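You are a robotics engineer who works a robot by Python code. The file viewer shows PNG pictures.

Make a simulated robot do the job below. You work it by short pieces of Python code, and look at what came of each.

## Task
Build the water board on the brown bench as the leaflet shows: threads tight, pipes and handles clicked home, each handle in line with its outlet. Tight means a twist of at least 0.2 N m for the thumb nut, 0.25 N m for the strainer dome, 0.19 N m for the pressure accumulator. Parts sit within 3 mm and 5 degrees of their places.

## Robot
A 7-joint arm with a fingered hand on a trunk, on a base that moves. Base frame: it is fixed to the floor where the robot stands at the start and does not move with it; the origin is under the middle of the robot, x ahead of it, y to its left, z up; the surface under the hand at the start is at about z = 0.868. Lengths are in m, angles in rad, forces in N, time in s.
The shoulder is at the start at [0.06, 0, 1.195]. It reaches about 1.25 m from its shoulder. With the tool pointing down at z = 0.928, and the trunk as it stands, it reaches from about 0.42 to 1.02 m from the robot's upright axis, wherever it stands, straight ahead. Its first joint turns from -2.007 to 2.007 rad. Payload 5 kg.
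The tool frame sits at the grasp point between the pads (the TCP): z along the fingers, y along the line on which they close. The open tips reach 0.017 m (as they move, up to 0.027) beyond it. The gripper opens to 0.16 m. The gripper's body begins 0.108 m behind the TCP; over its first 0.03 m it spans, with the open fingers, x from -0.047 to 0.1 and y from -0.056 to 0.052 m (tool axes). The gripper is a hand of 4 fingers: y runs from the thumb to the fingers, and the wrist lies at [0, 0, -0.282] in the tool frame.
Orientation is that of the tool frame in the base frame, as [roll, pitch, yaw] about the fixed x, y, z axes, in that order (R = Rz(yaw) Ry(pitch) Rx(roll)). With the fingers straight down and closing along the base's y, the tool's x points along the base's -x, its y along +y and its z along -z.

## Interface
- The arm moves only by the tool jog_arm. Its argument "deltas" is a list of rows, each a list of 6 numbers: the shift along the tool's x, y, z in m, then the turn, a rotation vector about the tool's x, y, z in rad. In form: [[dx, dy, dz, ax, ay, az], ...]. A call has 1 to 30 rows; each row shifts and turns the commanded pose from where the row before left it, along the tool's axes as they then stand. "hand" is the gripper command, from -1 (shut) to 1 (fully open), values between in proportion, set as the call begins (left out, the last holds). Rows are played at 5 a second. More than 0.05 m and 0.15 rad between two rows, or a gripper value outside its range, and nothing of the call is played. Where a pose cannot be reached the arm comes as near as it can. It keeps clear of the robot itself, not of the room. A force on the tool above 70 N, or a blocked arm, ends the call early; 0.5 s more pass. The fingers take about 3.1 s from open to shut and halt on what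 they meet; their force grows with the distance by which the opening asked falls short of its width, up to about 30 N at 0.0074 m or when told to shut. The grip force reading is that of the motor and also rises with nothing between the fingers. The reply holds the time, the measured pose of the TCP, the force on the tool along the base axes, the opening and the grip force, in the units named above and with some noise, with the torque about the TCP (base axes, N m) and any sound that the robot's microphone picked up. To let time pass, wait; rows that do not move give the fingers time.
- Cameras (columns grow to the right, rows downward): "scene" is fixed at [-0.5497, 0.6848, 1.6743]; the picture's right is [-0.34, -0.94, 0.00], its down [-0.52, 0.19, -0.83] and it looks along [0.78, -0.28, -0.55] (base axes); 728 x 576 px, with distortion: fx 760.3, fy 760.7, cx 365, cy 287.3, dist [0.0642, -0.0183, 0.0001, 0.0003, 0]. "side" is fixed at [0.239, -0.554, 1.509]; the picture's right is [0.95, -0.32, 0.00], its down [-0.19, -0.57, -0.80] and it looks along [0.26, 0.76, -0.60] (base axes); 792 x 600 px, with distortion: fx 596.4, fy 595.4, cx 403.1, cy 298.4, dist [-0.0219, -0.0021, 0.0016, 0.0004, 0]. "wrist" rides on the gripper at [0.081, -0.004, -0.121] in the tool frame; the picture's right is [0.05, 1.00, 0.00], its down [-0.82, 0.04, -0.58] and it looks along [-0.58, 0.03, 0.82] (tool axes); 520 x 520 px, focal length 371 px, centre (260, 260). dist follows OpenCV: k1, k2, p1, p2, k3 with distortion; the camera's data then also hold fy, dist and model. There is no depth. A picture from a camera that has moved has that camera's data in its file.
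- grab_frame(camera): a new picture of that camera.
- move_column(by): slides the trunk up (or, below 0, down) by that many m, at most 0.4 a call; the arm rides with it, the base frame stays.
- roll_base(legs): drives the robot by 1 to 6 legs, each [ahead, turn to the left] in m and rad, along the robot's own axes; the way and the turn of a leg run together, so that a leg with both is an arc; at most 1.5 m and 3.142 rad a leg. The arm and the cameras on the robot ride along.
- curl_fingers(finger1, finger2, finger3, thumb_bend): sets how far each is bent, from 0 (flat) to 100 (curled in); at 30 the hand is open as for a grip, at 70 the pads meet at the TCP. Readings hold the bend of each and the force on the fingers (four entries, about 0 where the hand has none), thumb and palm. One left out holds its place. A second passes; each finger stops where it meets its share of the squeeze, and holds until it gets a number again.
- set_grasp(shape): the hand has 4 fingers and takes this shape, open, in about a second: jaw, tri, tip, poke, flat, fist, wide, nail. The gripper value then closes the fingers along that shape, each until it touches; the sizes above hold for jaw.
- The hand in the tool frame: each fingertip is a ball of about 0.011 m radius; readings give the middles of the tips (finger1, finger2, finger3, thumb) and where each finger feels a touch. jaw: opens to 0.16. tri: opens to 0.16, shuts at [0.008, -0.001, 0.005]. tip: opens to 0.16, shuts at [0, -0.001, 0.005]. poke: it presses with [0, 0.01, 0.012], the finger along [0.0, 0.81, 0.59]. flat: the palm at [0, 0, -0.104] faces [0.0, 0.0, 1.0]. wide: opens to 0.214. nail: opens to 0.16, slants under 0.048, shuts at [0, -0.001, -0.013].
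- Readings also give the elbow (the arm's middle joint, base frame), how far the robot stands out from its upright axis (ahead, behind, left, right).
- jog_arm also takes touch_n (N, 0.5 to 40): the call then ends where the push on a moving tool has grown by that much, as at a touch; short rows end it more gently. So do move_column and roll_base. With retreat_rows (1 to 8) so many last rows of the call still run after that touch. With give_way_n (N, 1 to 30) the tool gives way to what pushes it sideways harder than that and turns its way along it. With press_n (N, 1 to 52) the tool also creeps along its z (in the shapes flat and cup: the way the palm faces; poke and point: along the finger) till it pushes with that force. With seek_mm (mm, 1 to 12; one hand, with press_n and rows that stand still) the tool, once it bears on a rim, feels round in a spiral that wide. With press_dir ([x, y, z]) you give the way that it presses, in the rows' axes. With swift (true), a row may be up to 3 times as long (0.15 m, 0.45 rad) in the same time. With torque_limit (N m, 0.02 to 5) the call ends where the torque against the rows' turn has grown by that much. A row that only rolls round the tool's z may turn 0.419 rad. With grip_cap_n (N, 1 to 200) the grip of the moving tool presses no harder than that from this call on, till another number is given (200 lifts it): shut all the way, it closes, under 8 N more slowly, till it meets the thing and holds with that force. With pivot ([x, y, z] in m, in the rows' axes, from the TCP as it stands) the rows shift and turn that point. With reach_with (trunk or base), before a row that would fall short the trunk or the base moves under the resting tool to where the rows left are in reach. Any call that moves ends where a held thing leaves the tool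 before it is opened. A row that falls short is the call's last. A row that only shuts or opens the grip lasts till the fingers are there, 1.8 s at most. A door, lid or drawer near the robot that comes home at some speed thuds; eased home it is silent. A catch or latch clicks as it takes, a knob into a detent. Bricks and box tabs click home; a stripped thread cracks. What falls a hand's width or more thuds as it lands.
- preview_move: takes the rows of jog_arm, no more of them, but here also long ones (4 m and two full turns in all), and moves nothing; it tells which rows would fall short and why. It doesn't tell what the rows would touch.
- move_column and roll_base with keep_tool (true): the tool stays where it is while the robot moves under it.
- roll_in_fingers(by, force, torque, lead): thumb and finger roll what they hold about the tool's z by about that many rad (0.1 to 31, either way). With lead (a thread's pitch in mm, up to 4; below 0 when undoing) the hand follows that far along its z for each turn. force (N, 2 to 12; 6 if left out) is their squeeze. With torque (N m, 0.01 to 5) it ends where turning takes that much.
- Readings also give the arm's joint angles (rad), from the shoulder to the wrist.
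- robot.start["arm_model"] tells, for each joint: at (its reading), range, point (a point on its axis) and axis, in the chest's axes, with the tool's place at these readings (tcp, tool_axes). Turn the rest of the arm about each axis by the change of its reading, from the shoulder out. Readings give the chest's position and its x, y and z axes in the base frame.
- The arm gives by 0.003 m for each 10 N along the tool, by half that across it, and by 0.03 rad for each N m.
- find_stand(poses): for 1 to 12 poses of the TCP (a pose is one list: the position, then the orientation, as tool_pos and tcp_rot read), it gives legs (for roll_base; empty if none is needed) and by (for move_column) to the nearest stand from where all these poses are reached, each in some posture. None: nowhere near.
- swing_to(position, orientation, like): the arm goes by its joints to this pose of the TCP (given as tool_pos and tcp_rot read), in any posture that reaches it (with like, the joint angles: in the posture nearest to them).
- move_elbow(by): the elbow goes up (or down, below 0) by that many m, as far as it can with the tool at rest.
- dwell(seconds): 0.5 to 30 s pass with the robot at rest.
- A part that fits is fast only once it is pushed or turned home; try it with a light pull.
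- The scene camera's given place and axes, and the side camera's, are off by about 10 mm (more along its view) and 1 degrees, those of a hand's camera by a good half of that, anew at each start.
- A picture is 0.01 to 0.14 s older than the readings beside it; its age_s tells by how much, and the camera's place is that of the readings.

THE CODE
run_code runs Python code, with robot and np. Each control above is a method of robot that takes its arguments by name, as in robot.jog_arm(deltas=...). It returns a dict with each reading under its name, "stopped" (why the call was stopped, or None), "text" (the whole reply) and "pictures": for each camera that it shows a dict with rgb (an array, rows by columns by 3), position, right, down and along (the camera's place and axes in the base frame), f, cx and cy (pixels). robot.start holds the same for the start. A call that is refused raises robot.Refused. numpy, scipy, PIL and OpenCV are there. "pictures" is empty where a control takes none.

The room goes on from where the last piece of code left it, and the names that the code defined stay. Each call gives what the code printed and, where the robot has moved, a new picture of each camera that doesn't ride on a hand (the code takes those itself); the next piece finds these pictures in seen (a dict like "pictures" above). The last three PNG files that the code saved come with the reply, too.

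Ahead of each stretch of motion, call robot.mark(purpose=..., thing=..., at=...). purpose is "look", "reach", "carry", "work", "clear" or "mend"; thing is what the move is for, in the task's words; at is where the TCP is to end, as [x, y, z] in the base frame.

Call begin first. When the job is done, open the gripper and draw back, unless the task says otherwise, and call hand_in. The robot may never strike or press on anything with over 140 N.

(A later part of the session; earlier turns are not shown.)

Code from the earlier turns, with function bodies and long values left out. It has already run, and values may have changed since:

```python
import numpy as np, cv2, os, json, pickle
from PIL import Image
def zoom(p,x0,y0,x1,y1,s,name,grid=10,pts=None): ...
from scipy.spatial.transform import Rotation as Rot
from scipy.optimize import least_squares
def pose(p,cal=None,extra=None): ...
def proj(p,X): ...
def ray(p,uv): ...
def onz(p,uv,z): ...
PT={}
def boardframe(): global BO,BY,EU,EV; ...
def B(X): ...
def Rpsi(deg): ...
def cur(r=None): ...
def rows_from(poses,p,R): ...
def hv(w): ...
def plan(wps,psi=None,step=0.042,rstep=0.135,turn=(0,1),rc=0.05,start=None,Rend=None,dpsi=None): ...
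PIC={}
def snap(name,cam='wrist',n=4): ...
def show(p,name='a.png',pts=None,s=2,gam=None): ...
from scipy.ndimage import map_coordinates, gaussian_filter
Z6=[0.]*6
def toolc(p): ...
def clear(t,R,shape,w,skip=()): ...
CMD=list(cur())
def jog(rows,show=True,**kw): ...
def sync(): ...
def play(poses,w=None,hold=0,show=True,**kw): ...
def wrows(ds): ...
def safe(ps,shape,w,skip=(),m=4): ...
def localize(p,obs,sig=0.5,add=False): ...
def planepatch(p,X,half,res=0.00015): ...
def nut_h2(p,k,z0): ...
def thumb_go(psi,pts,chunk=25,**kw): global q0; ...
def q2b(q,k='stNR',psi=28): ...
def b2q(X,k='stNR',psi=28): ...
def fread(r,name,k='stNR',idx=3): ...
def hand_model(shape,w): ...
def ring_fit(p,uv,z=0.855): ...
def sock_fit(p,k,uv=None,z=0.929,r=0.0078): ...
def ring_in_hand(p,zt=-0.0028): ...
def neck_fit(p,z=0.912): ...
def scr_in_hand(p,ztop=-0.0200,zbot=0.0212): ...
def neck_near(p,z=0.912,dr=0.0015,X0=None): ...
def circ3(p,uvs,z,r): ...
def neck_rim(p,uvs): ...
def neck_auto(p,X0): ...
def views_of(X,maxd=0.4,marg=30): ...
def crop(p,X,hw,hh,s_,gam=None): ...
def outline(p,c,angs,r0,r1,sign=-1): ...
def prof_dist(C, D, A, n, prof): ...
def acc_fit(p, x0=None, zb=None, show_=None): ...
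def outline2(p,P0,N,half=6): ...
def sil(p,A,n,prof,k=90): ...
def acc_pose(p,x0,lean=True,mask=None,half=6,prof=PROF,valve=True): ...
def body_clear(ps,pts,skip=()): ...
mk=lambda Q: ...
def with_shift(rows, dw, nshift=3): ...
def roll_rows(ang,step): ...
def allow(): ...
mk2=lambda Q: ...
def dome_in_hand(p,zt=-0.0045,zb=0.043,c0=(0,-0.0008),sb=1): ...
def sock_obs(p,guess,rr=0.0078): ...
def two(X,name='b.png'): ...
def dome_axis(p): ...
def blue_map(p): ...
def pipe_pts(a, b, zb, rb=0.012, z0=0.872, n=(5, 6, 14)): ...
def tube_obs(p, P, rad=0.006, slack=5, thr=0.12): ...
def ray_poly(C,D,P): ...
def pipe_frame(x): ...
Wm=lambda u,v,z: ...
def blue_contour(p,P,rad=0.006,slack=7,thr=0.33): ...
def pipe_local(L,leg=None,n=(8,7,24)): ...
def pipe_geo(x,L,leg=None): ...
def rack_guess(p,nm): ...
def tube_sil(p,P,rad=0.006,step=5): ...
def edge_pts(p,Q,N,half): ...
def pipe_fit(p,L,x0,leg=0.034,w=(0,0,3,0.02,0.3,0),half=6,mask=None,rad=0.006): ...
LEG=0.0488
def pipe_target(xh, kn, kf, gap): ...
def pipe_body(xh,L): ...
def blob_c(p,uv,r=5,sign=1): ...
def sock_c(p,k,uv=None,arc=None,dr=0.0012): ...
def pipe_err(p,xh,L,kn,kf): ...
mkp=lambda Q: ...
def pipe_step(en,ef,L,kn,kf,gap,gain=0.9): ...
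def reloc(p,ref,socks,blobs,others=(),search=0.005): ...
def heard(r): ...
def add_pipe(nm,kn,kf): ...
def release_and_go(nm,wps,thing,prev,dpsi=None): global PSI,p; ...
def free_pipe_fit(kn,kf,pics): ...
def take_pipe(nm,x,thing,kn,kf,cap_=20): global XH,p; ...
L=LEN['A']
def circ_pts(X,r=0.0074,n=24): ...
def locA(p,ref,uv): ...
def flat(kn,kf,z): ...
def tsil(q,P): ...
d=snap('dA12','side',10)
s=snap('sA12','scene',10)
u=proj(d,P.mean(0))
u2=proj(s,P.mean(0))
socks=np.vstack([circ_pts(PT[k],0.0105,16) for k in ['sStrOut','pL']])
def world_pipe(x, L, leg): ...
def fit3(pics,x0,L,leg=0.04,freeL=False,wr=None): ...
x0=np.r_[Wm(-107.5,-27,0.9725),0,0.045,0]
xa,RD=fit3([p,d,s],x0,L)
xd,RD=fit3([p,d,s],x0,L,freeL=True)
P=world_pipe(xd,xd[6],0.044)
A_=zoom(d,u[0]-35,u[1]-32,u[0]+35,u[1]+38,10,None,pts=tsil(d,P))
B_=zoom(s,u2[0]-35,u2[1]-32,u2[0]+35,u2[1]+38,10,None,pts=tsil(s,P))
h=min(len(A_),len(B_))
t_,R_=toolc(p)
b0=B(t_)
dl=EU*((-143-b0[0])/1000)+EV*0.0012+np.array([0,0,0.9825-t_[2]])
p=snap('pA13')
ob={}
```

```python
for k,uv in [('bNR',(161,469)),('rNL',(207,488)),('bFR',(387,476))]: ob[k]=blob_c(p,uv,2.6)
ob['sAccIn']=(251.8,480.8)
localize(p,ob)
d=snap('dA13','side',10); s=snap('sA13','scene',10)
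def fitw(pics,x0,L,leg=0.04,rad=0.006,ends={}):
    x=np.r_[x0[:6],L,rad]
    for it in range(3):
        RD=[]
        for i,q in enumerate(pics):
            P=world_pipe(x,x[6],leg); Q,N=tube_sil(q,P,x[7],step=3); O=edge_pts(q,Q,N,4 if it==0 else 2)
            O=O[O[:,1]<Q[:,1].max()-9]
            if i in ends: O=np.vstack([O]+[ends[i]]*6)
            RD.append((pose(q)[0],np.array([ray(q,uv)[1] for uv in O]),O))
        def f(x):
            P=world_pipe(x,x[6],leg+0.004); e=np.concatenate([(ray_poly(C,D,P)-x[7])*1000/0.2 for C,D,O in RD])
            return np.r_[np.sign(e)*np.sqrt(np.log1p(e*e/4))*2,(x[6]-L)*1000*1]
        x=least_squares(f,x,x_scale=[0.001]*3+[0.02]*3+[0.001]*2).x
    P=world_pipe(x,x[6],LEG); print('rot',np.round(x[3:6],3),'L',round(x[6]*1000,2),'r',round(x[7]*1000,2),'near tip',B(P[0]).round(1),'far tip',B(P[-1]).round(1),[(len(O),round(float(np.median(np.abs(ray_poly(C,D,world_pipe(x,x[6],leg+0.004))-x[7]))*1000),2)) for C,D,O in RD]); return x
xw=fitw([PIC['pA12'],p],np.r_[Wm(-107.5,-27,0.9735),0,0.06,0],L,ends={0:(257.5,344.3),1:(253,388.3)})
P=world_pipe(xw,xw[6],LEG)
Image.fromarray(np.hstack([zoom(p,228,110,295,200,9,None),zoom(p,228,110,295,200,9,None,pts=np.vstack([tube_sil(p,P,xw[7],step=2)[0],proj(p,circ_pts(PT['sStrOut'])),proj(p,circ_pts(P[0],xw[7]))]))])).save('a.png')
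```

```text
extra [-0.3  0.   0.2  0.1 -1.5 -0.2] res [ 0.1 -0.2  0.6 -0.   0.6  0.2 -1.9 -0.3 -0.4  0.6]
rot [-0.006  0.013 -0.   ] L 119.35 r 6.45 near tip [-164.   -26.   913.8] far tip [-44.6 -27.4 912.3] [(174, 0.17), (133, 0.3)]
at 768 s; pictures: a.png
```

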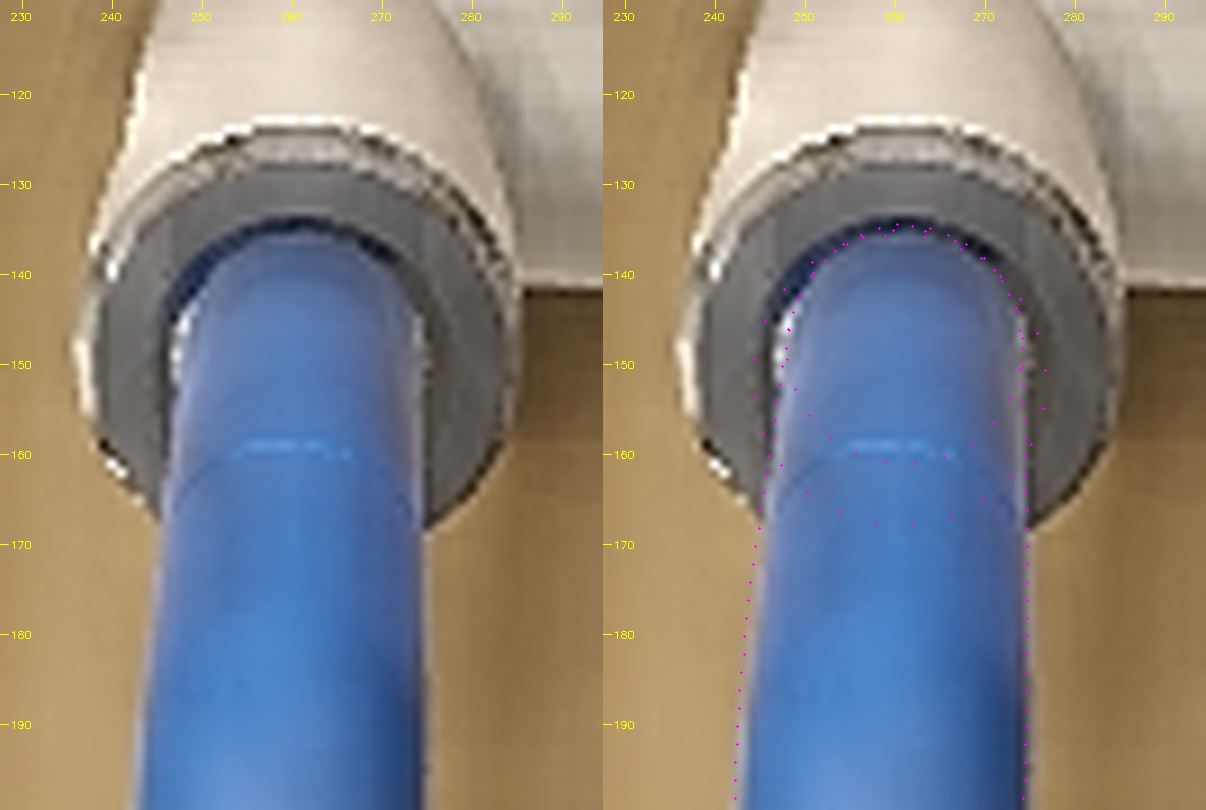

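```python
def tri2(obs):
    A=np.zeros((3,3)); b=np.zeros(3)
    for q,uv in obs:
        C=pose(q)[0]; D=ray(q,uv)[1]; M=np.eye(3)-np.outer(D,D); A+=M; b+=M@C
    return np.linalg.solve(A,b)
X=tri2([(PIC['pA12'],(269.7,48.6)),(p,(260,159.0))]); print('seam',B(X))
X=tri2([(PIC['pA12'],(270,35.5)),(p,(260.5,135.5))]); print('lip',B(X))
X=tri2([(PIC['pA12'],(270,32.8)),(p,(260.5,133.5))]); print('chamfer top',B(X))
X=tri2([(PIC['pA12'],(257.5,344.3)),(p,(253,388.3))]); print('far end',B(X))
xb,RD=fit3([d,s],x0,L)
ims=[zoom(PIC[k],232,20,302,90,6,None) for k in ['pA4','pA5','pA6','pA7','pA9','pA12']]
Image.fromarray(np.vstack([np.hstack(ims[:3]),np.hstack(ims[3:])])).save('a.png')
```

```text
seam [-172.5047  -26.4938  953.7311]
lip [-174.8151  -26.5231  930.0573]
chamfer top [-175.6744  -26.551   930.0323]
far end [-53.268  -27.3426 971.2126]
rot [-0.029  0.086  0.007] L 114.86 near tip [-167.5  -25.9  931. ] far tip [-53.1 -28.  921.1] [(80, 0.63), (50, 0.46)]
at 768 s; pictures: a.png
```

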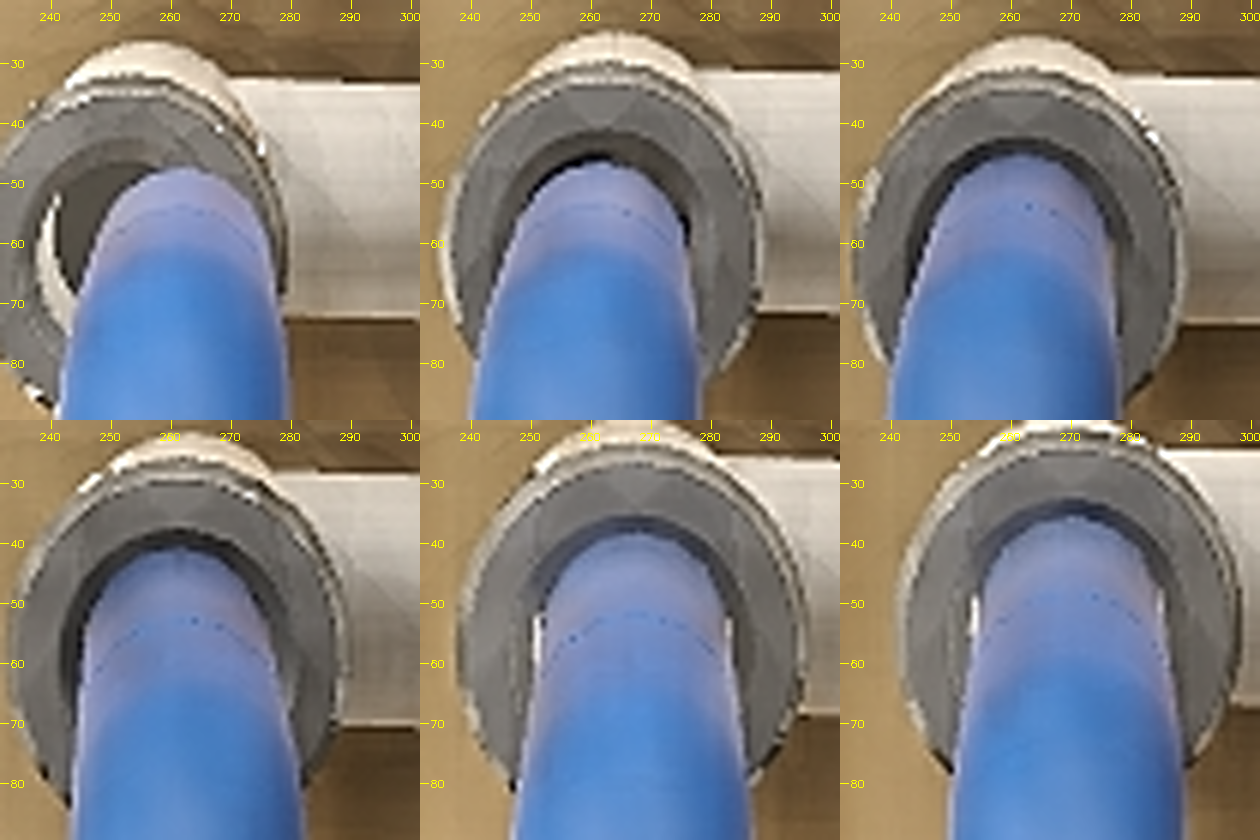

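```python
r=jog([Z6]*5,hand=-1,grip_cap_n=28); print(r['fingertips'],r['finger forces'])
sync(); zb=cur()[0][2]
r=jog(wrows([(0,0,-0.0025)]*10),touch_n=33); print('went',round((zb-cur()[0][2])*1000,1),heard(r)); print(r['fingertips'],r['finger forces'])
p=snap('pA14'); zoom(p,200,100,330,400,3,'a.png')
d=snap('dA14','side',6); s=snap('sA14','scene',6); xb,RD=fit3([d,s],x0,L,leg=0.034)
two((PT['sStrOut']+PT['pL'])/2+[0,0,0.012])
```

```text
t 770.1 p [0.3881 0.3216 0.9827] psi -68.0 z [-0.0217 -0.0012 -0.9998] F [-0.8, 0.5, -0.6] T [0.11, -0.07, 0.09] w 0.0077 g 28.2 stop: None
   extra {'mean force': [-0.3, 0.27, 0.02], 'touch': [[0.0241, 0.0041, 0.0133], [0.0001, 0.0063, 0.0061], [-0.0296, 0.0069, 0.0083], [0.0001, -0.0056, 0.0049]], "joints allow a turn about the tool's z of": [3.491, -4.538]}
   meas-cmd [-0.2  1.4 -0.1] [-0.002   0.0005 -0.0018]
[[0.0295, 0.0061, 0.0052], [0.0001, 0.0138, 0.0062], [-0.0301, 0.0136, 0.0056], [-0.0001, -0.0139, 0.0035]] [6.0, 9.1, 7.2, 0.0, 22.0, 0.0]
t 772.0 p [0.3886 0.322  0.9827] psi -67.6 z [-0.0153  0.0067 -0.9999] F [-0.3, 0.1, 5.8] T [0.06, -0.02, 0.12] w 0.0076 g 27.6 stop: stopped in row 7: the force on the tool changed by as much as was asked; the commanded pose now lies on the row's line, as far along as the tool got
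   extra {'touch': [[0.0244, 0.0031, 0.0145], [-0.0004, 0.0062, 0.0064], [-0.03, 0.0052, 0.0077], [-0.0004, -0.0045, 0.0047]], "joints allow a turn about the tool's z of": [3.665, -4.538], 'stopped in row 7': "the force on the tool changed by as much as was asked; the commanded pose now lies on the row's line, as far along as the tool got"}
   meas-cmd [ 0.5  0.4 25. ] [-0.0089  0.0049 -0.0061]
went 0.0 ["stopped in row 7: the force on the tool changed by as much as was asked; the commanded pose now lies on the row's line, as far along as the tool got"]
[[0.0302, 0.0062, 0.0049], [0.0001, 0.0138, 0.0062], [-0.0301, 0.0136, 0.0056], [0.0002, -0.015, 0.003]] [8.2, 9.0, 8.8, 0.1, 24.7, 0.1]
rot [-0.036  0.112 -0.01 ] L 114.86 near tip [-169.1  -26.2  934.5] far tip [-54.9 -26.2 921.7] [(70, 0.52), (42, 0.5)]
at 772 s; pictures: scene, side, a.png, b.png
```

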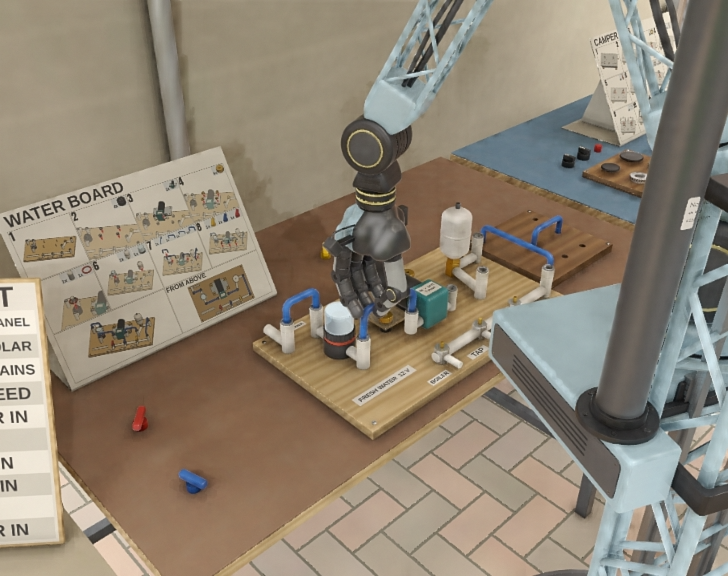

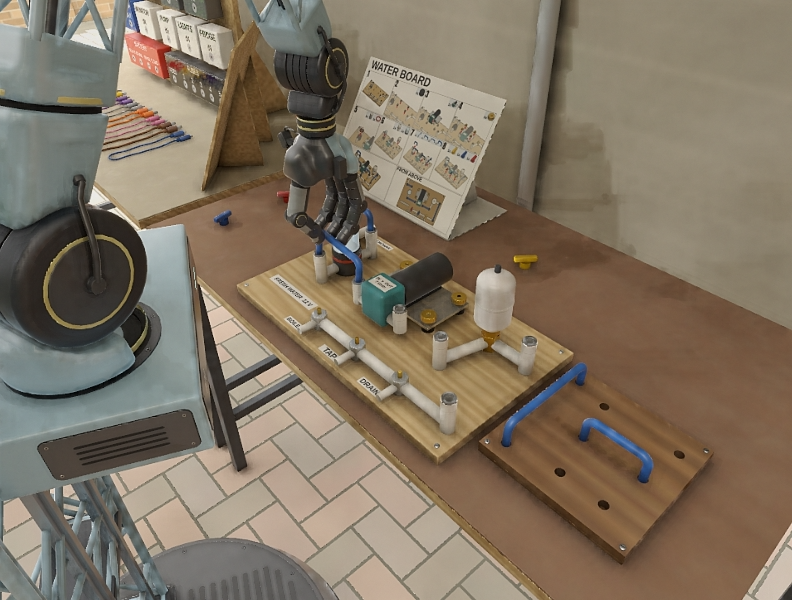

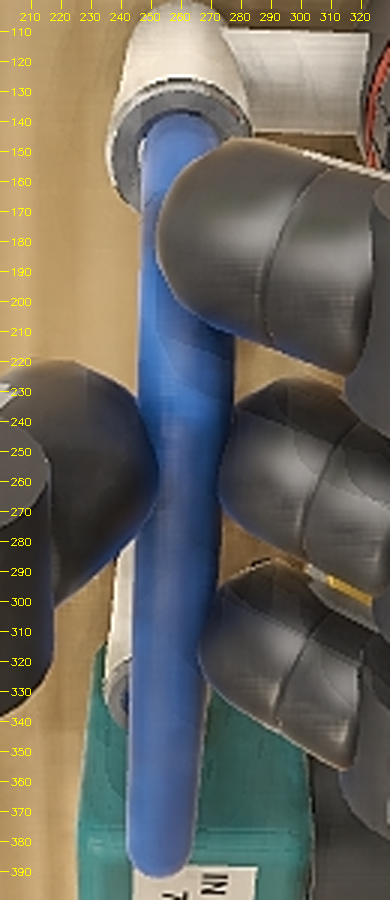

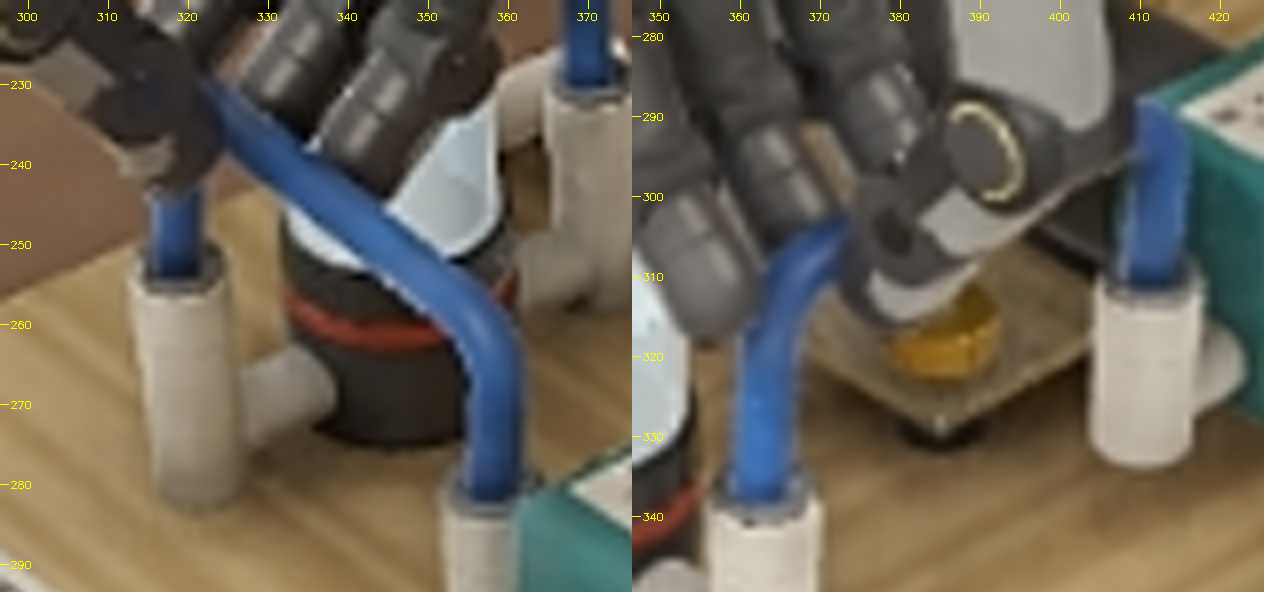

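```python
def about(pt_tool,rv,n,dw=(0,0,0)):
    t0,R0=CMD[0].copy(),CMD[1].copy(); X=t0+R0@np.array(pt_tool); out=[]
    for f in np.arange(1,n+1)/n:
        R=R0@Rot.from_rotvec(np.array(rv)*f).as_matrix(); out.append((X-R@np.array(pt_tool)+np.array(dw)*f,R))
    return out
def band(p,k='sStrOut',name='a.png',h=30,z=10):
    u=proj(p,PT[k]); return zoom(p,u[0]-h,u[1]-h-5,u[0]+h,u[1]+h-5,z,name)
sync()
ps=about((0.024,-0.001,0.054),(0,-0.056,0),4,dw=EU*0.0008+[0,0,0.0008]-EV*0.0008)
r=jog(rows_from(ps,*CMD)+[Z6]*3); mf=np.array(r['mean force']); print('F uvz',np.round([mf@EU,mf@EV,mf[2]],1),heard(r)); print(r['fingertips'],r['finger forces'])
p=snap('pA15'); Image.fromarray(np.hstack([zoom(PIC['pA14'],220,100,310,400,3,None),zoom(p,220,100,310,400,3,None),cv2.resize(np.asarray(band(p,name=None,z=15)),(900,900))])).save('a.png')
d=snap('dA15','side',6); s=snap('sA15','scene',6); xb,RD=fit3([d,s],x0,L,leg=0.034)
two((PT['sStrOut']+PT['pL'])/2+[0,0,0.012])
```

```text
t 773.5 p [0.3878 0.3226 0.9829] psi -67.6 z [-0.0015 -0.0374 -0.9993] F [2.3, -1.1, 0.3] T [0.32, 0.0, 0.05] w 0.0071 g 28.2 stop: None
   extra {'mean force': [2.36, -1.34, 0.31], 'touch': [[0.0238, 0.0028, 0.0152], [0.0001, 0.0069, 0.0062], [-0.03, 0.0059, 0.0077], [0.0003, -0.0051, 0.0057]], "joints allow a turn about the tool's z of": [3.491, -4.538]}
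   meas-cmd [ 0.8 -1.2 -1.9] [ 0.004   0.01   -0.0005]
F uvz [2.2 1.6 0.3] []
[[0.0306, 0.0075, 0.005], [0.0001, 0.0152, 0.0064], [-0.0301, 0.0136, 0.0056], [0.0, -0.0135, 0.003]] [13.9, 8.0, 6.2, 0.0, 21.4, 0.1]
rot [ 0.004  0.115 -0.002] L 114.86 near tip [-168.5  -26.6  933. ] far tip [-54.4 -27.9 919.8] [(72, 0.68), (40, 0.55)]
at 774 s; pictures: scene, side, a.png, b.png
```

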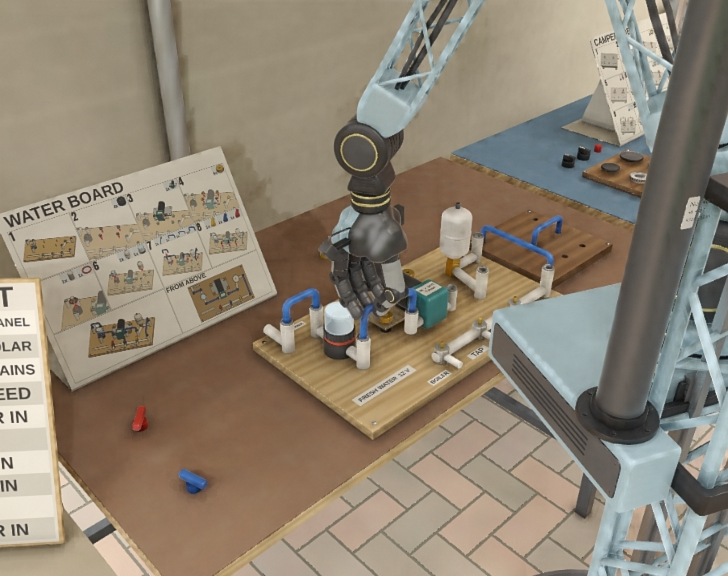

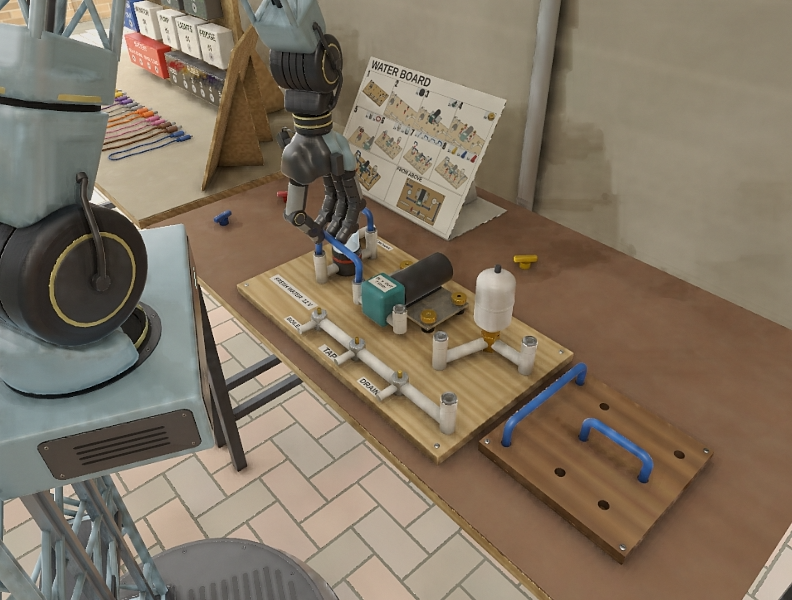

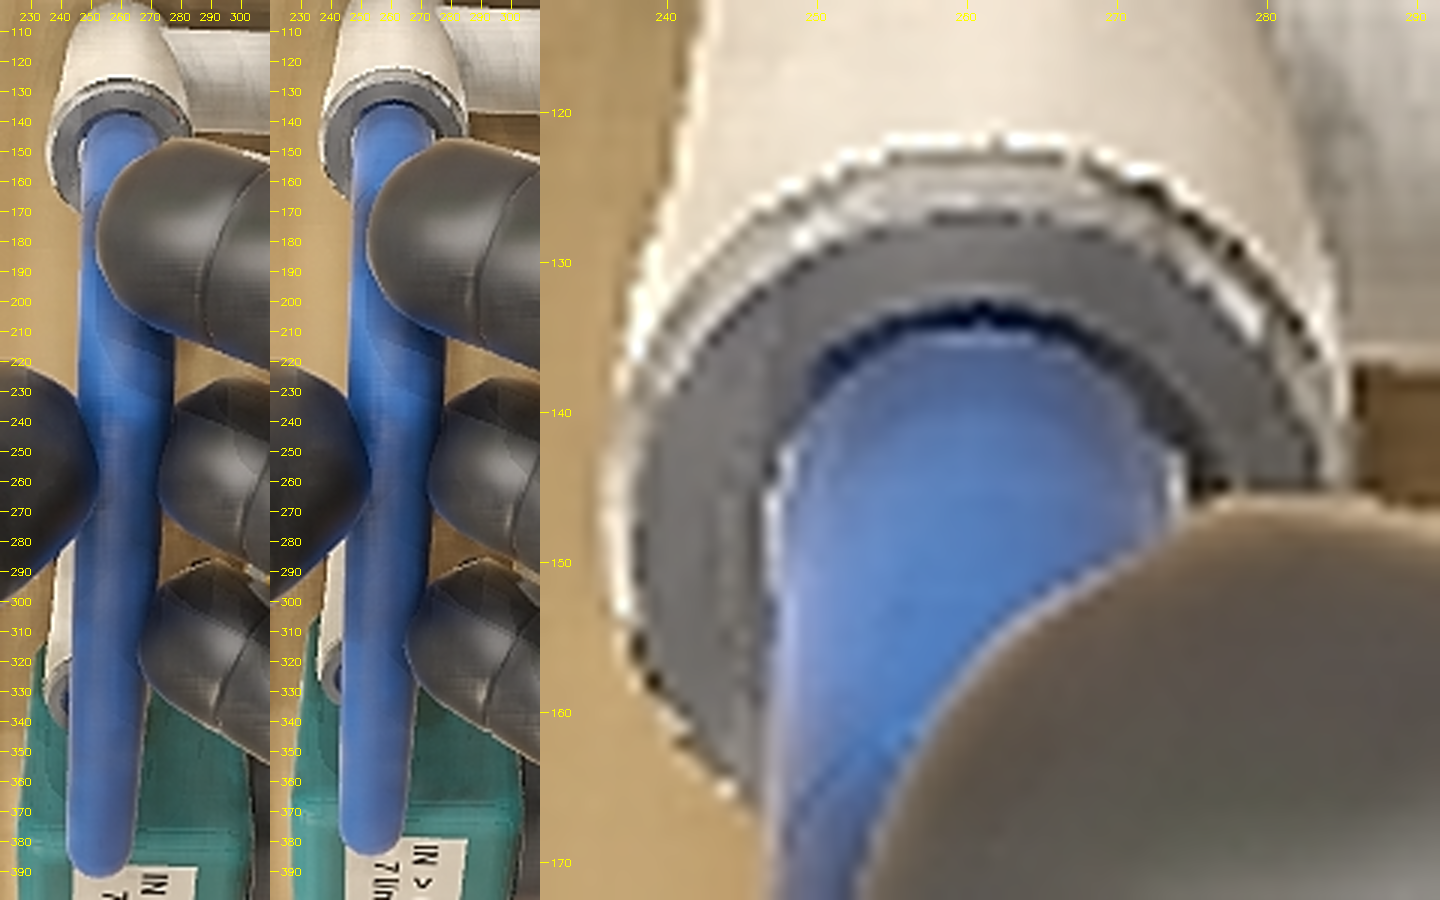

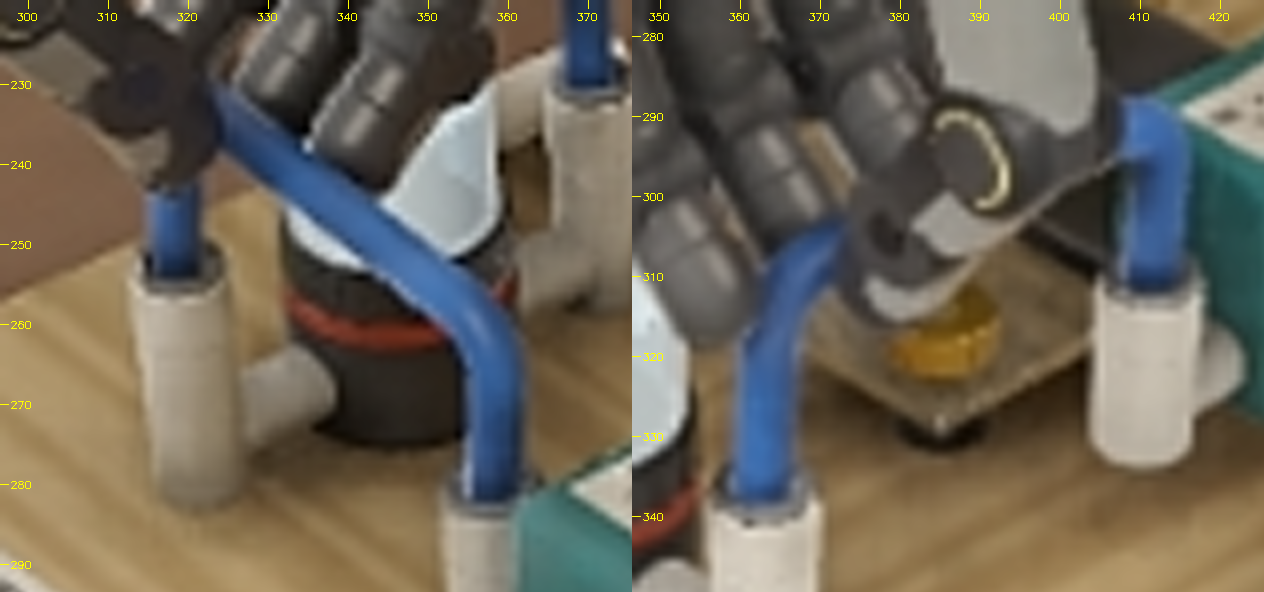

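```python
t0=cur()[0]; print(B(t0))
Rg=Rpsi(-67.5)@Rot.from_rotvec([0.015,0.05,0]).as_matrix(); print(Rg[:,2]@EU,Rg[:,2]@EV)
tgt=Wm(-69,-26.3,0.9755)
print(clear(tgt,Rg,'jaw',0.024,()),clear(tgt,Rg,'jaw',0.002,()))
robot.mark(purpose='mend',thing='blue pipe (strainer to pump)',at=[float(v) for v in tgt]); sync()
r=jog([Z6]*4,hand=hv(0.026)); sync()
ps=plan([tgt],-67.5,start=tuple(CMD),Rend=[0.015,0.05,0],step=0.025)
safe(ps,'jaw',0.026,m=3); r=play(ps,hold=2)
p=snap('pA16'); show(p,'a.png',pts=proj(p,world_pipe(xa,L,0.04)))
two((PT['sStrOut']+PT['pL'])/2+[0,0,0.012])
```

```text
[-144.4219  -25.552   982.9   ]
-0.05018266584508588 -0.014290757135218095
(10.7, 'head') (10.9, 'head')
t 775.5 p [0.3866 0.3226 0.983 ] psi -67.6 z [-0.003  -0.052  -0.9986] F [-0.5, -0.4, -0.1] T [-0.01, -0.02, -0.01] w 0.0264 g 0.0 stop: None
   extra {'mean force': [0.3, -0.45, 0.41], "joints allow a turn about the tool's z of": [3.491, -4.538]}
   meas-cmd [-1.2  0.   0.1] [ 0.007  -0.013   0.0002]
clearance (10.6, 'head')
t 777.1 p [0.4169 0.2532 0.9756] psi -68.0 z [-0.0304  0.0416 -0.9987] F [-0.5, 0.9, 0.1] T [0.01, -0.01, 0.02] w 0.0264 g 0.1 stop: None
   extra {'mean force': [0.33, -0.15, 0.08], "joints allow a turn about the tool's z of": [3.84, -4.363]}
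   meas-cmd [-0.1  0.2  0.1] [-0.0029  0.0001  0.0091]
   err mm [-0.1  0.2  0.1] rows 5
at 777 s; pictures: scene, side, a.png, b.png
```

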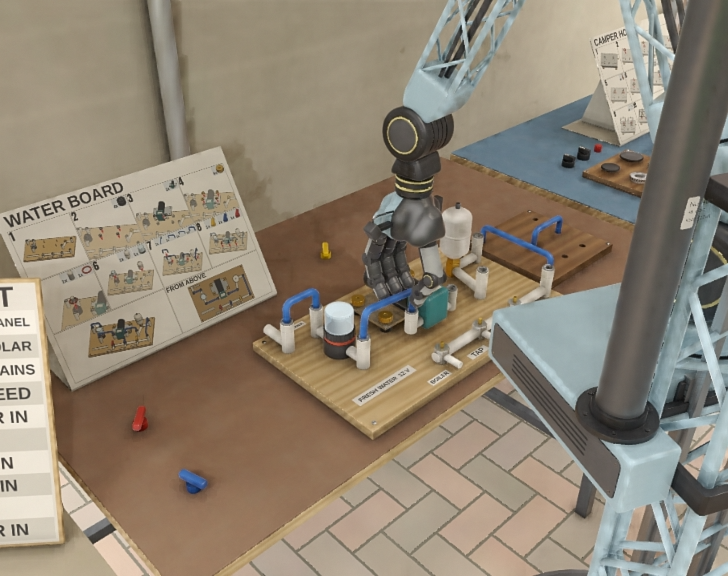

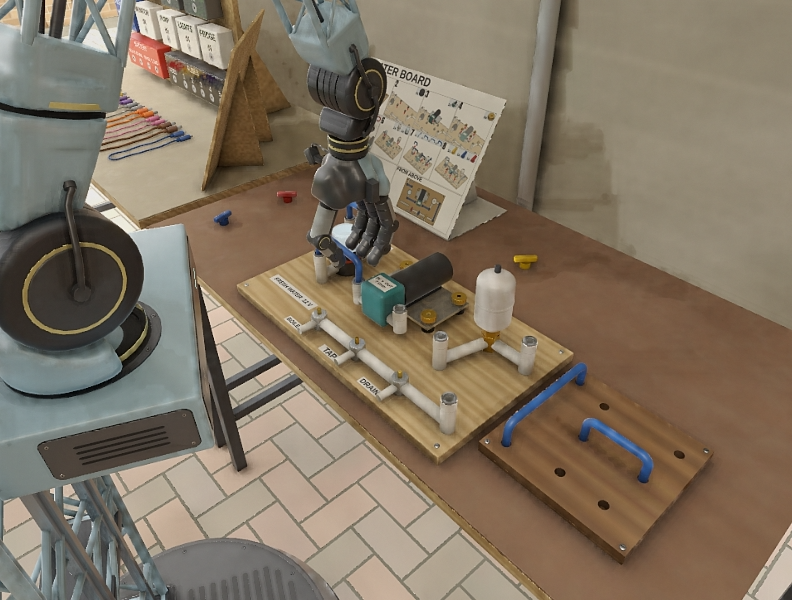

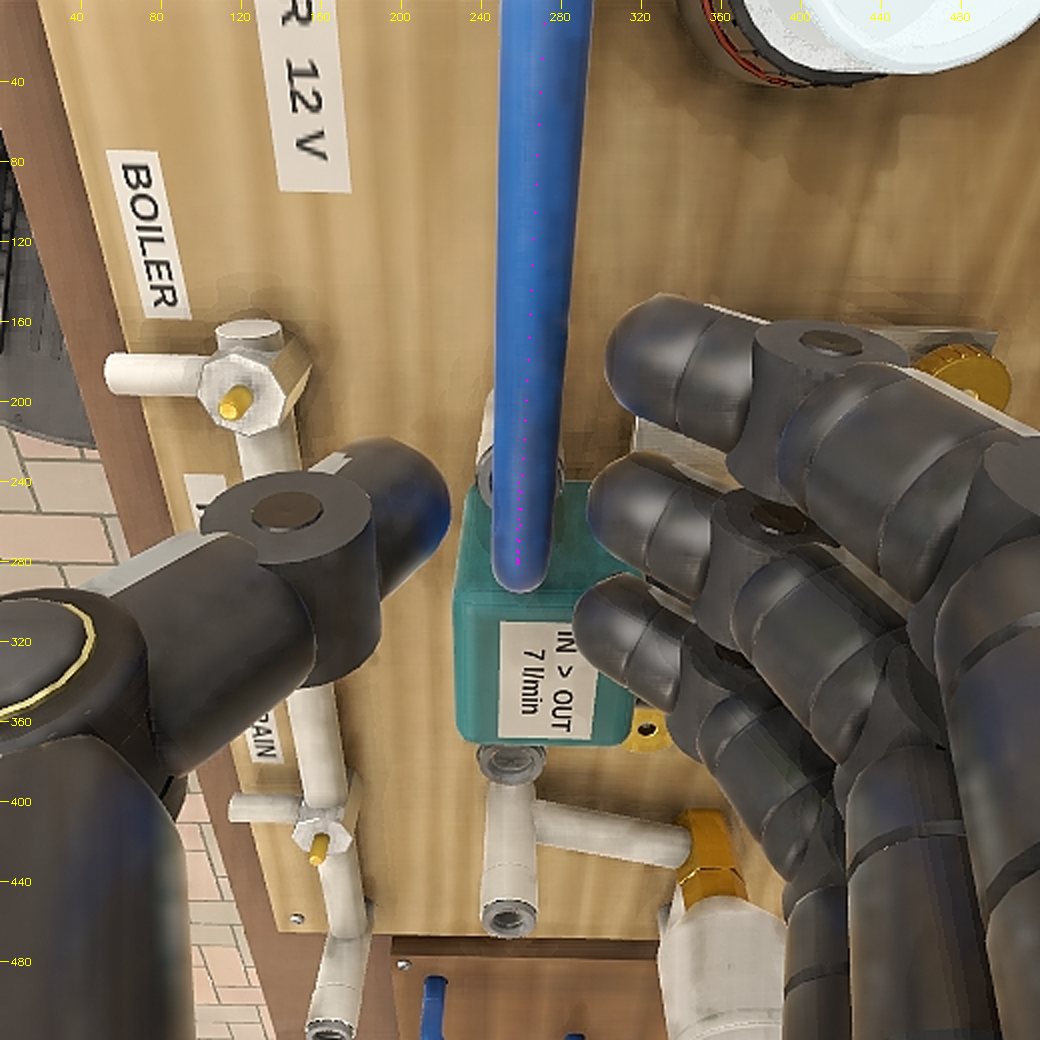

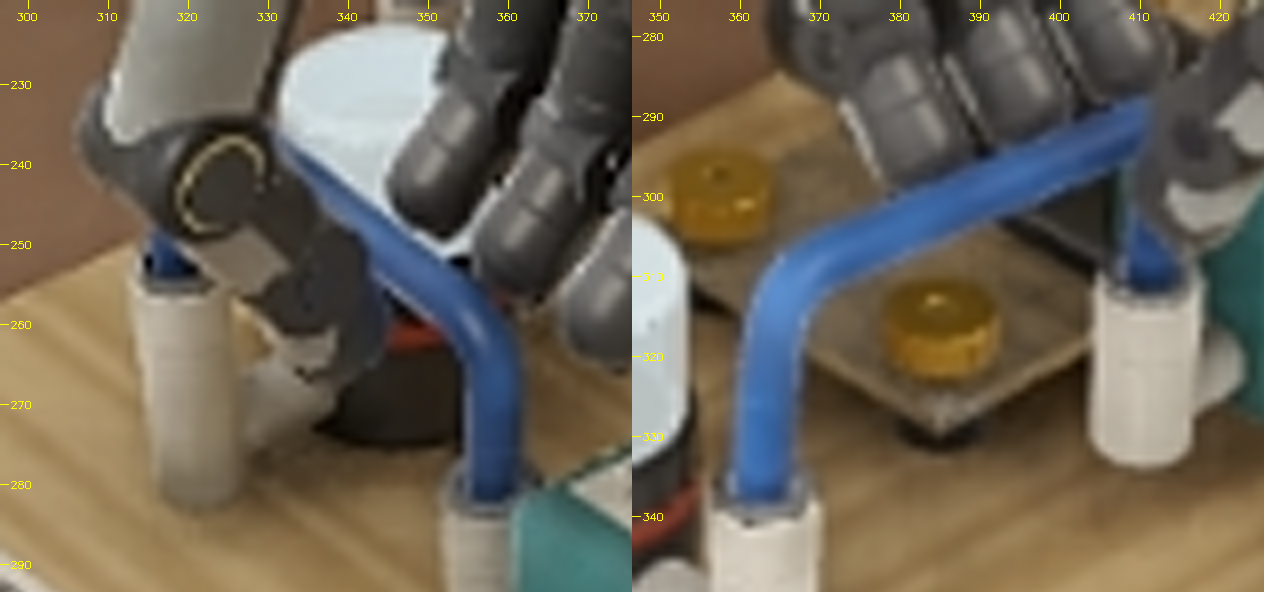

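```python
r=jog([Z6]*5,hand=-1,grip_cap_n=28); print(r['fingertips'],r['finger forces'])
p=snap('pA17'); sync(); zb=cur()[0][2]
pt=CMD[1].T@(Wm(-167.8,-26.3,0.9285)-CMD[0]); print(pt)
ps=about(pt,(0,-0.07,0),5)
r=jog(rows_from(ps,*CMD)+[Z6]*3); mf=np.array(r['mean force']); print('F uvz',np.round([mf@EU,mf@EV,mf[2]],1),'rise',round((cur()[0][2]-zb)*1000,1),heard(r)); print(r['fingertips'],r['finger forces'])
p=snap('pA18'); Image.fromarray(np.hstack([zoom(PIC['pA17'],210,120,320,340,4,None),zoom(p,210,120,320,340,4,None)])).save('a.png')
d=snap('dA18','side',6); s=snap('sA18','scene',6); xb,RD=fit3([d,s],x0,L,leg=0.034)
two((PT['sStrOut']+PT['pL'])/2+[0,0,0.012])
```

```text
t 779.0 p [0.416  0.2524 0.9759] psi -68.1 z [-0.0303  0.0417 -0.9987] F [1.7, -0.7, -0.1] T [-0.06, -0.07, -0.14] w 0.0059 g 28.3 stop: None
   extra {'mean force': [0.72, -0.12, 0.2], 'touch': [[0.0306, 0.005, 0.0046], [0.0002, 0.0063, 0.0058], [-0.0243, 0.0037, 0.0148], [-0.0001, -0.0065, 0.0047]], "joints allow a turn about the tool's z of": [3.84, -4.363]}
   meas-cmd [-0.9 -0.7  0.4] [-0.0023  0.0001  0.0088]
[[0.0301, 0.0134, 0.0061], [0.0006, 0.0141, 0.0073], [-0.0294, 0.0065, 0.0054], [-0.0006, -0.0153, 0.003]] [9.2, 10.7, 5.5, 0.0, 23.6, 0.0]
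[ 0.0965 -0.0007  0.0523]
t 780.7 p [0.4163 0.2563 0.9819] psi -67.9 z [-0.0073 -0.0235 -0.9997] F [2.5, -3.1, 0.9] T [0.0, -0.05, -0.14] w 0.0059 g 28.1 stop: None
   extra {'mean force': [2.46, -2.83, 0.52], 'touch': [[0.0305, 0.005, 0.0055], [-0.0003, 0.0058, 0.0064], [-0.0245, 0.0044, 0.0141], [-0.0003, -0.0056, 0.0055]], "joints allow a turn about the tool's z of": [3.84, -4.363]}
   meas-cmd [ 1.5  0.6 -0.8] [ 0.003   0.001  -0.0031]
F uvz [3.6 1.1 0.5] rise 6.0 []
[[0.0301, 0.0134, 0.0061], [0.0006, 0.0141, 0.0073], [-0.0294, 0.0065, 0.0054], [-0.0006, -0.0153, 0.003]] [9.8, 11.1, 6.5, 0.0, 24.5, 0.1]
rot [ 0.003  0.055 -0.034] L 114.86 near tip [-169.7  -29.5  934.1] far tip [-55.  -27.  927.7] [(32, 0.47), (70, 0.37)]
at 781 s; pictures: scene, side, a.png, b.png
```

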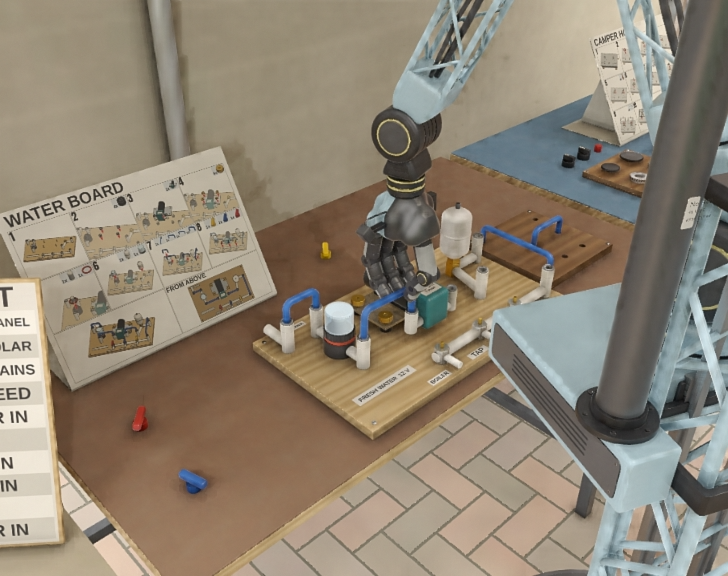

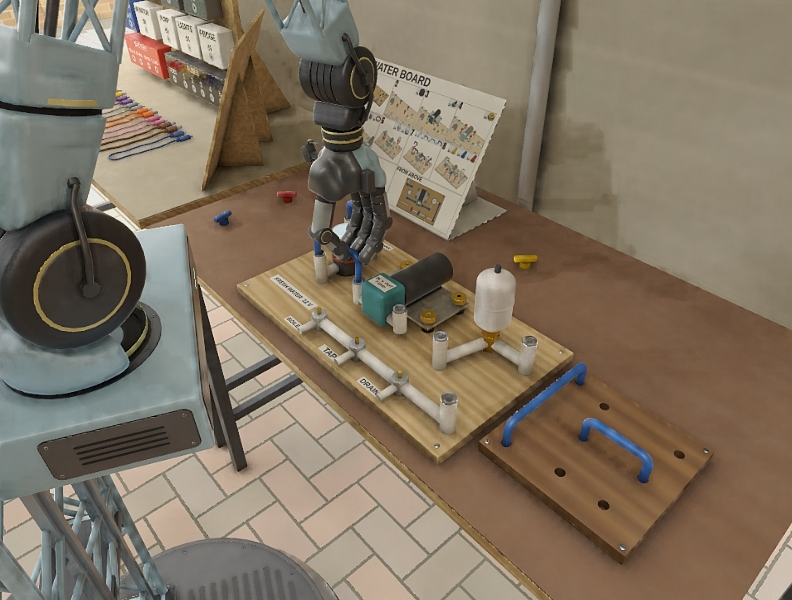

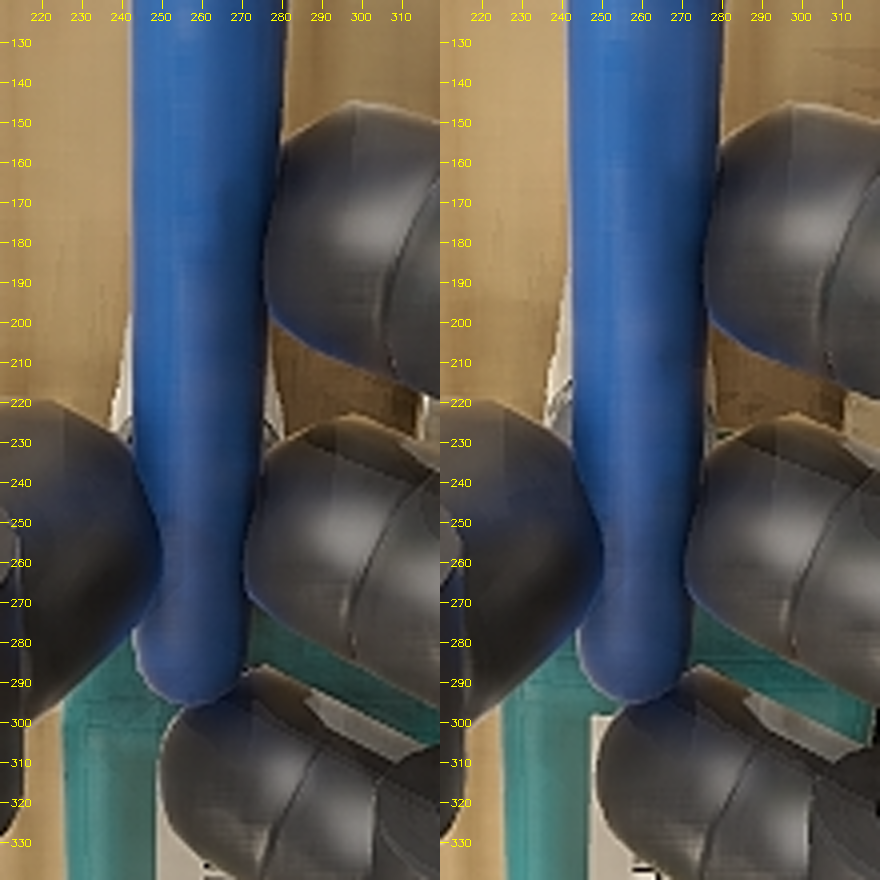

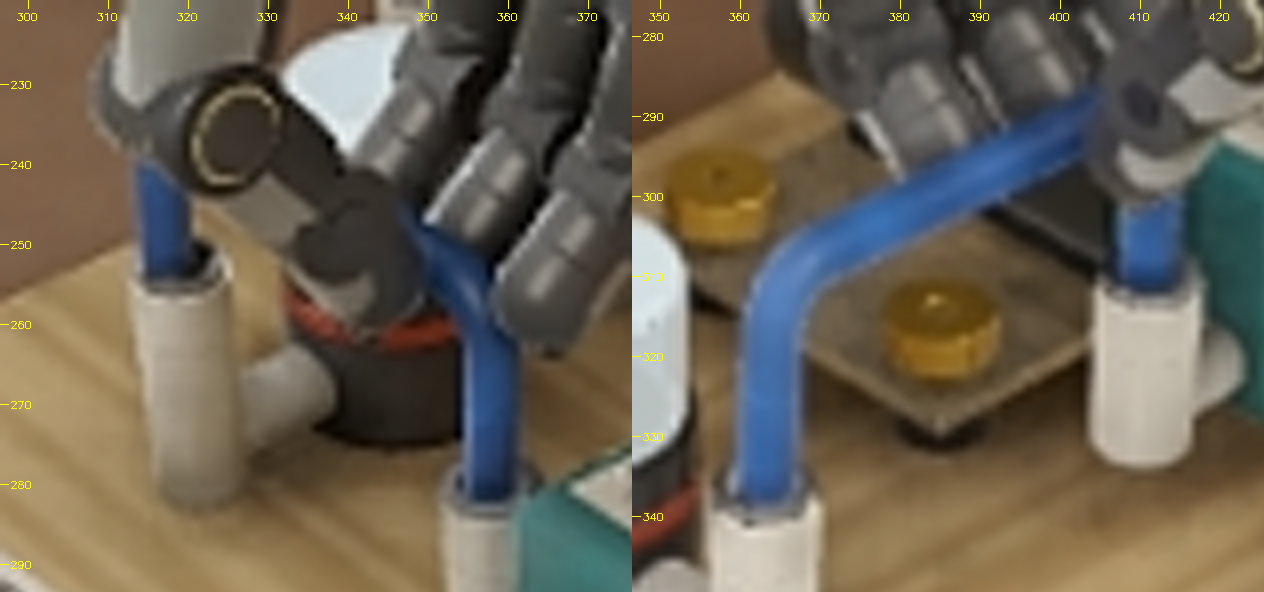

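```python
def loc_far(p):
    o={}
    q=dict(p); q.pop('extra',None)
    for k,r_ in [('bNR',3.2),('rNL',3.2)]: o[k]=blob_c(q,proj(q,PT[k]),r_+1.5); o[k]=blob_c(q,o[k],r_)
    ref=PIC['pA4']
    for k,h in {'sAccIn':0.012,'pR2':0.010,'v1':0.007,'v3':0.007}.items():
        A=planepatch(ref,PT[k],h); Bq=planepatch(q,PT[k],h+0.005); cc=cv2.matchTemplate(Bq,A,cv2.TM_CCOEFF_NORMED); _,mx,_,loc=cv2.minMaxLoc(cc)
        if mx>0.55: o[k]=tuple(proj(q,PT[k]+np.r_[(np.array(loc)-(np.array(cc.shape[::-1])-1)/2)*0.00015,0]))
    print(list(o)); localize(p,o); return o
def barline(p,z0,z1,rows=(8,60,110,140,200)):
    # v of the bar's middle along u, from both edges
    Bm=blue_map(p); out=[]
    for y in np.arange(rows[0],rows[2]+1,6):
        v=Bm[int(y)-1:int(y)+2,200:330].mean(0); g=np.gradient(gaussian_filter(v,1.0)); 
        def sub(i): 
            a,b_,c=g[i-1],g[i],g[i+1]; return i+0.5*(a-c)/(a-2*b_+c)
        xa_,xb_=sub(g.argmax())+200,sub(g.argmin())+200
        X=B(onz(p,((xa_+xb_)/2,y),(z0+z1)/2)); z=z0+(z1-z0)*(X[0]+167)/114; X=B(onz(p,((xa_+xb_)/2,y),z)); out.append(X)
    out=np.array(out); k=np.polyfit(out[:,0],out[:,1],1); return k,out
for nm_,zz in [('pA16',(0.9775,0.969)),('pA17',(0.9775,0.969)),('pA18',(0.978,0.976))]:
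    q=PIC[nm_]; loc_far(q); k,out=barline(q,*zz,rows=(8,0,140)); print(nm_,'slope',round(k[0],4),'v near/far',np.round(np.polyval(k,[-167,-52.7]),1),out[[0,-1],0].round(0),np.round(np.std(out[:,1]-np.polyval(k,out[:,0])),2))
print('sockets slope',(-27.49+26.14)/114.35)
```

```text
['bNR', 'rNL', 'sAccIn', 'pR2', 'v3']
extra [-0.3  0.5  1.2  2.6  0.8  0.5] res [ 0.2  0.1 -0.3 -0.2  0.3 -0.4 -0.6  2.4  0.4 -0.7]
pA16 slope -0.0115 v near/far [-26.5 -27.8] [-147. -113.] 0.03
['bNR', 'rNL', 'sAccIn', 'pR2', 'v3']
extra [-0.8  0.9  1.1  1.2  1.3 -0.5] res [ 0.3  0.   0.1  0.   0.2 -0.5 -1.2  2.3  0.3 -0.7]
pA17 slope -0.0057 v near/far [-27.3 -27.9] [-146. -112.] 0.03
['bNR', 'rNL', 'sAccIn', 'pR2', 'v3']
extra [-0.7  0.7  0.5  0.9  0.2  0.8] res [ 0.2 -0.3 -0.2  0.3  0.2 -0.3 -0.5  1.3  0.1 -0.5]
pA18 slope 0.009 v near/far [-27.3 -26.3] [-149. -115.] 0.03
sockets slope -0.01180585920419762
at 781 s; pictures: none, as the robot has not moved
```

```python
def aboutw(X,rvw,n,dw=(0,0,0)):
    R0=CMD[1]; return about(R0.T@(np.array(X)-CMD[0]),R0.T@np.array(rvw),n,dw)
EZ=np.array([0,0,1.]); print(cur()[1][:,1]@EV)
sync()
ps=aboutw(PT['pL'],EV*0.014-EZ*0.024,3,dw=EU*0.0027-EV*0.0008-EZ*0.0005)
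r=jog(rows_from(ps,*CMD)+[Z6]*3)
def fuv(r):
    mf=np.array(r['mean force']); T=np.array(r['ft_torque']); print('F uvz',np.round([mf@EU,mf@EV,mf[2]],1),'T uvz',np.round([T@EU,T@EV,T[2]],2),heard(r))
fuv(r)
p=snap('pA19'); loc_far(p); k,out=barline(p,0.979,0.976,rows=(8,0,140)); print('slope',round(k[0],4),'v near/far',np.round(np.polyval(k,[-167,-52.7]),1))
d=snap('dA19','side',8); s=snap('sA19','scene',8); xb,RD=fit3([d,s],x0,L,leg=0.04)
def tips(d,s,ks=('sStrOut','pL'),name='b.png',h=13):
    ims=[]
    for q in (d,s):
        for k in ks:
            u=proj(q,PT[k]+[0,0,0.005]); im=zoom(q,u[0]-h,u[1]-h,u[0]+h,u[1]+h,13,None,pts=proj(q,circ_pts(PT[k],0.0063,12))); ims.append(cv2.resize(np.asarray(im),(340,340)))
    return np.hstack(ims)
Image.fromarray(np.vstack([tips(PIC['dA13'],PIC['sA13']),tips(PIC['dA18'],PIC['sA18']),tips(d,s)])).save('b.png')
```

```text
0.9996405146931585
t 782.0 p [0.4148 0.2534 0.9804] psi -69.0 z [-0.0117 -0.0131 -0.9998] F [0.1, 0.4, 0.2] T [-0.03, -0.03, 0.04] w 0.0051 g 19.9 stop: None
   extra {'mean force': [0.64, 0.0, 0.6], 'touch': [[0.0282, 0.0027, 0.004], [-0.0003, 0.0062, 0.0071], [-0.0241, 0.0038, 0.0161], [0.0013, -0.0057, 0.0047]], "joints allow a turn about the tool's z of": [3.84, -4.363]}
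   meas-cmd [-2.6  0.5 -1.3] [-0.0005 -0.0031 -0.0059]
F uvz [0.3 0.6 0.6] T uvz [ 0.02 -0.04  0.04] []
['bNR', 'rNL', 'sAccIn', 'pR2', 'v3']
extra [-0.7  0.7  0.9  0.5  1.3 -0.7] res [ 0.4  0.1  0.2  0.3  0.1 -0.7 -0.9  1.6  0.1 -0.6]
slope 0.0803 v near/far [-35.2 -26. ]
rot [ 0.035  0.094 -0.095] L 114.86 near tip [-167.3  -37.3  936.1] far tip [-53.3 -28.  925.2] [(36, 0.49), (70, 0.51)]
at 782 s; pictures: scene, side, b.png
```

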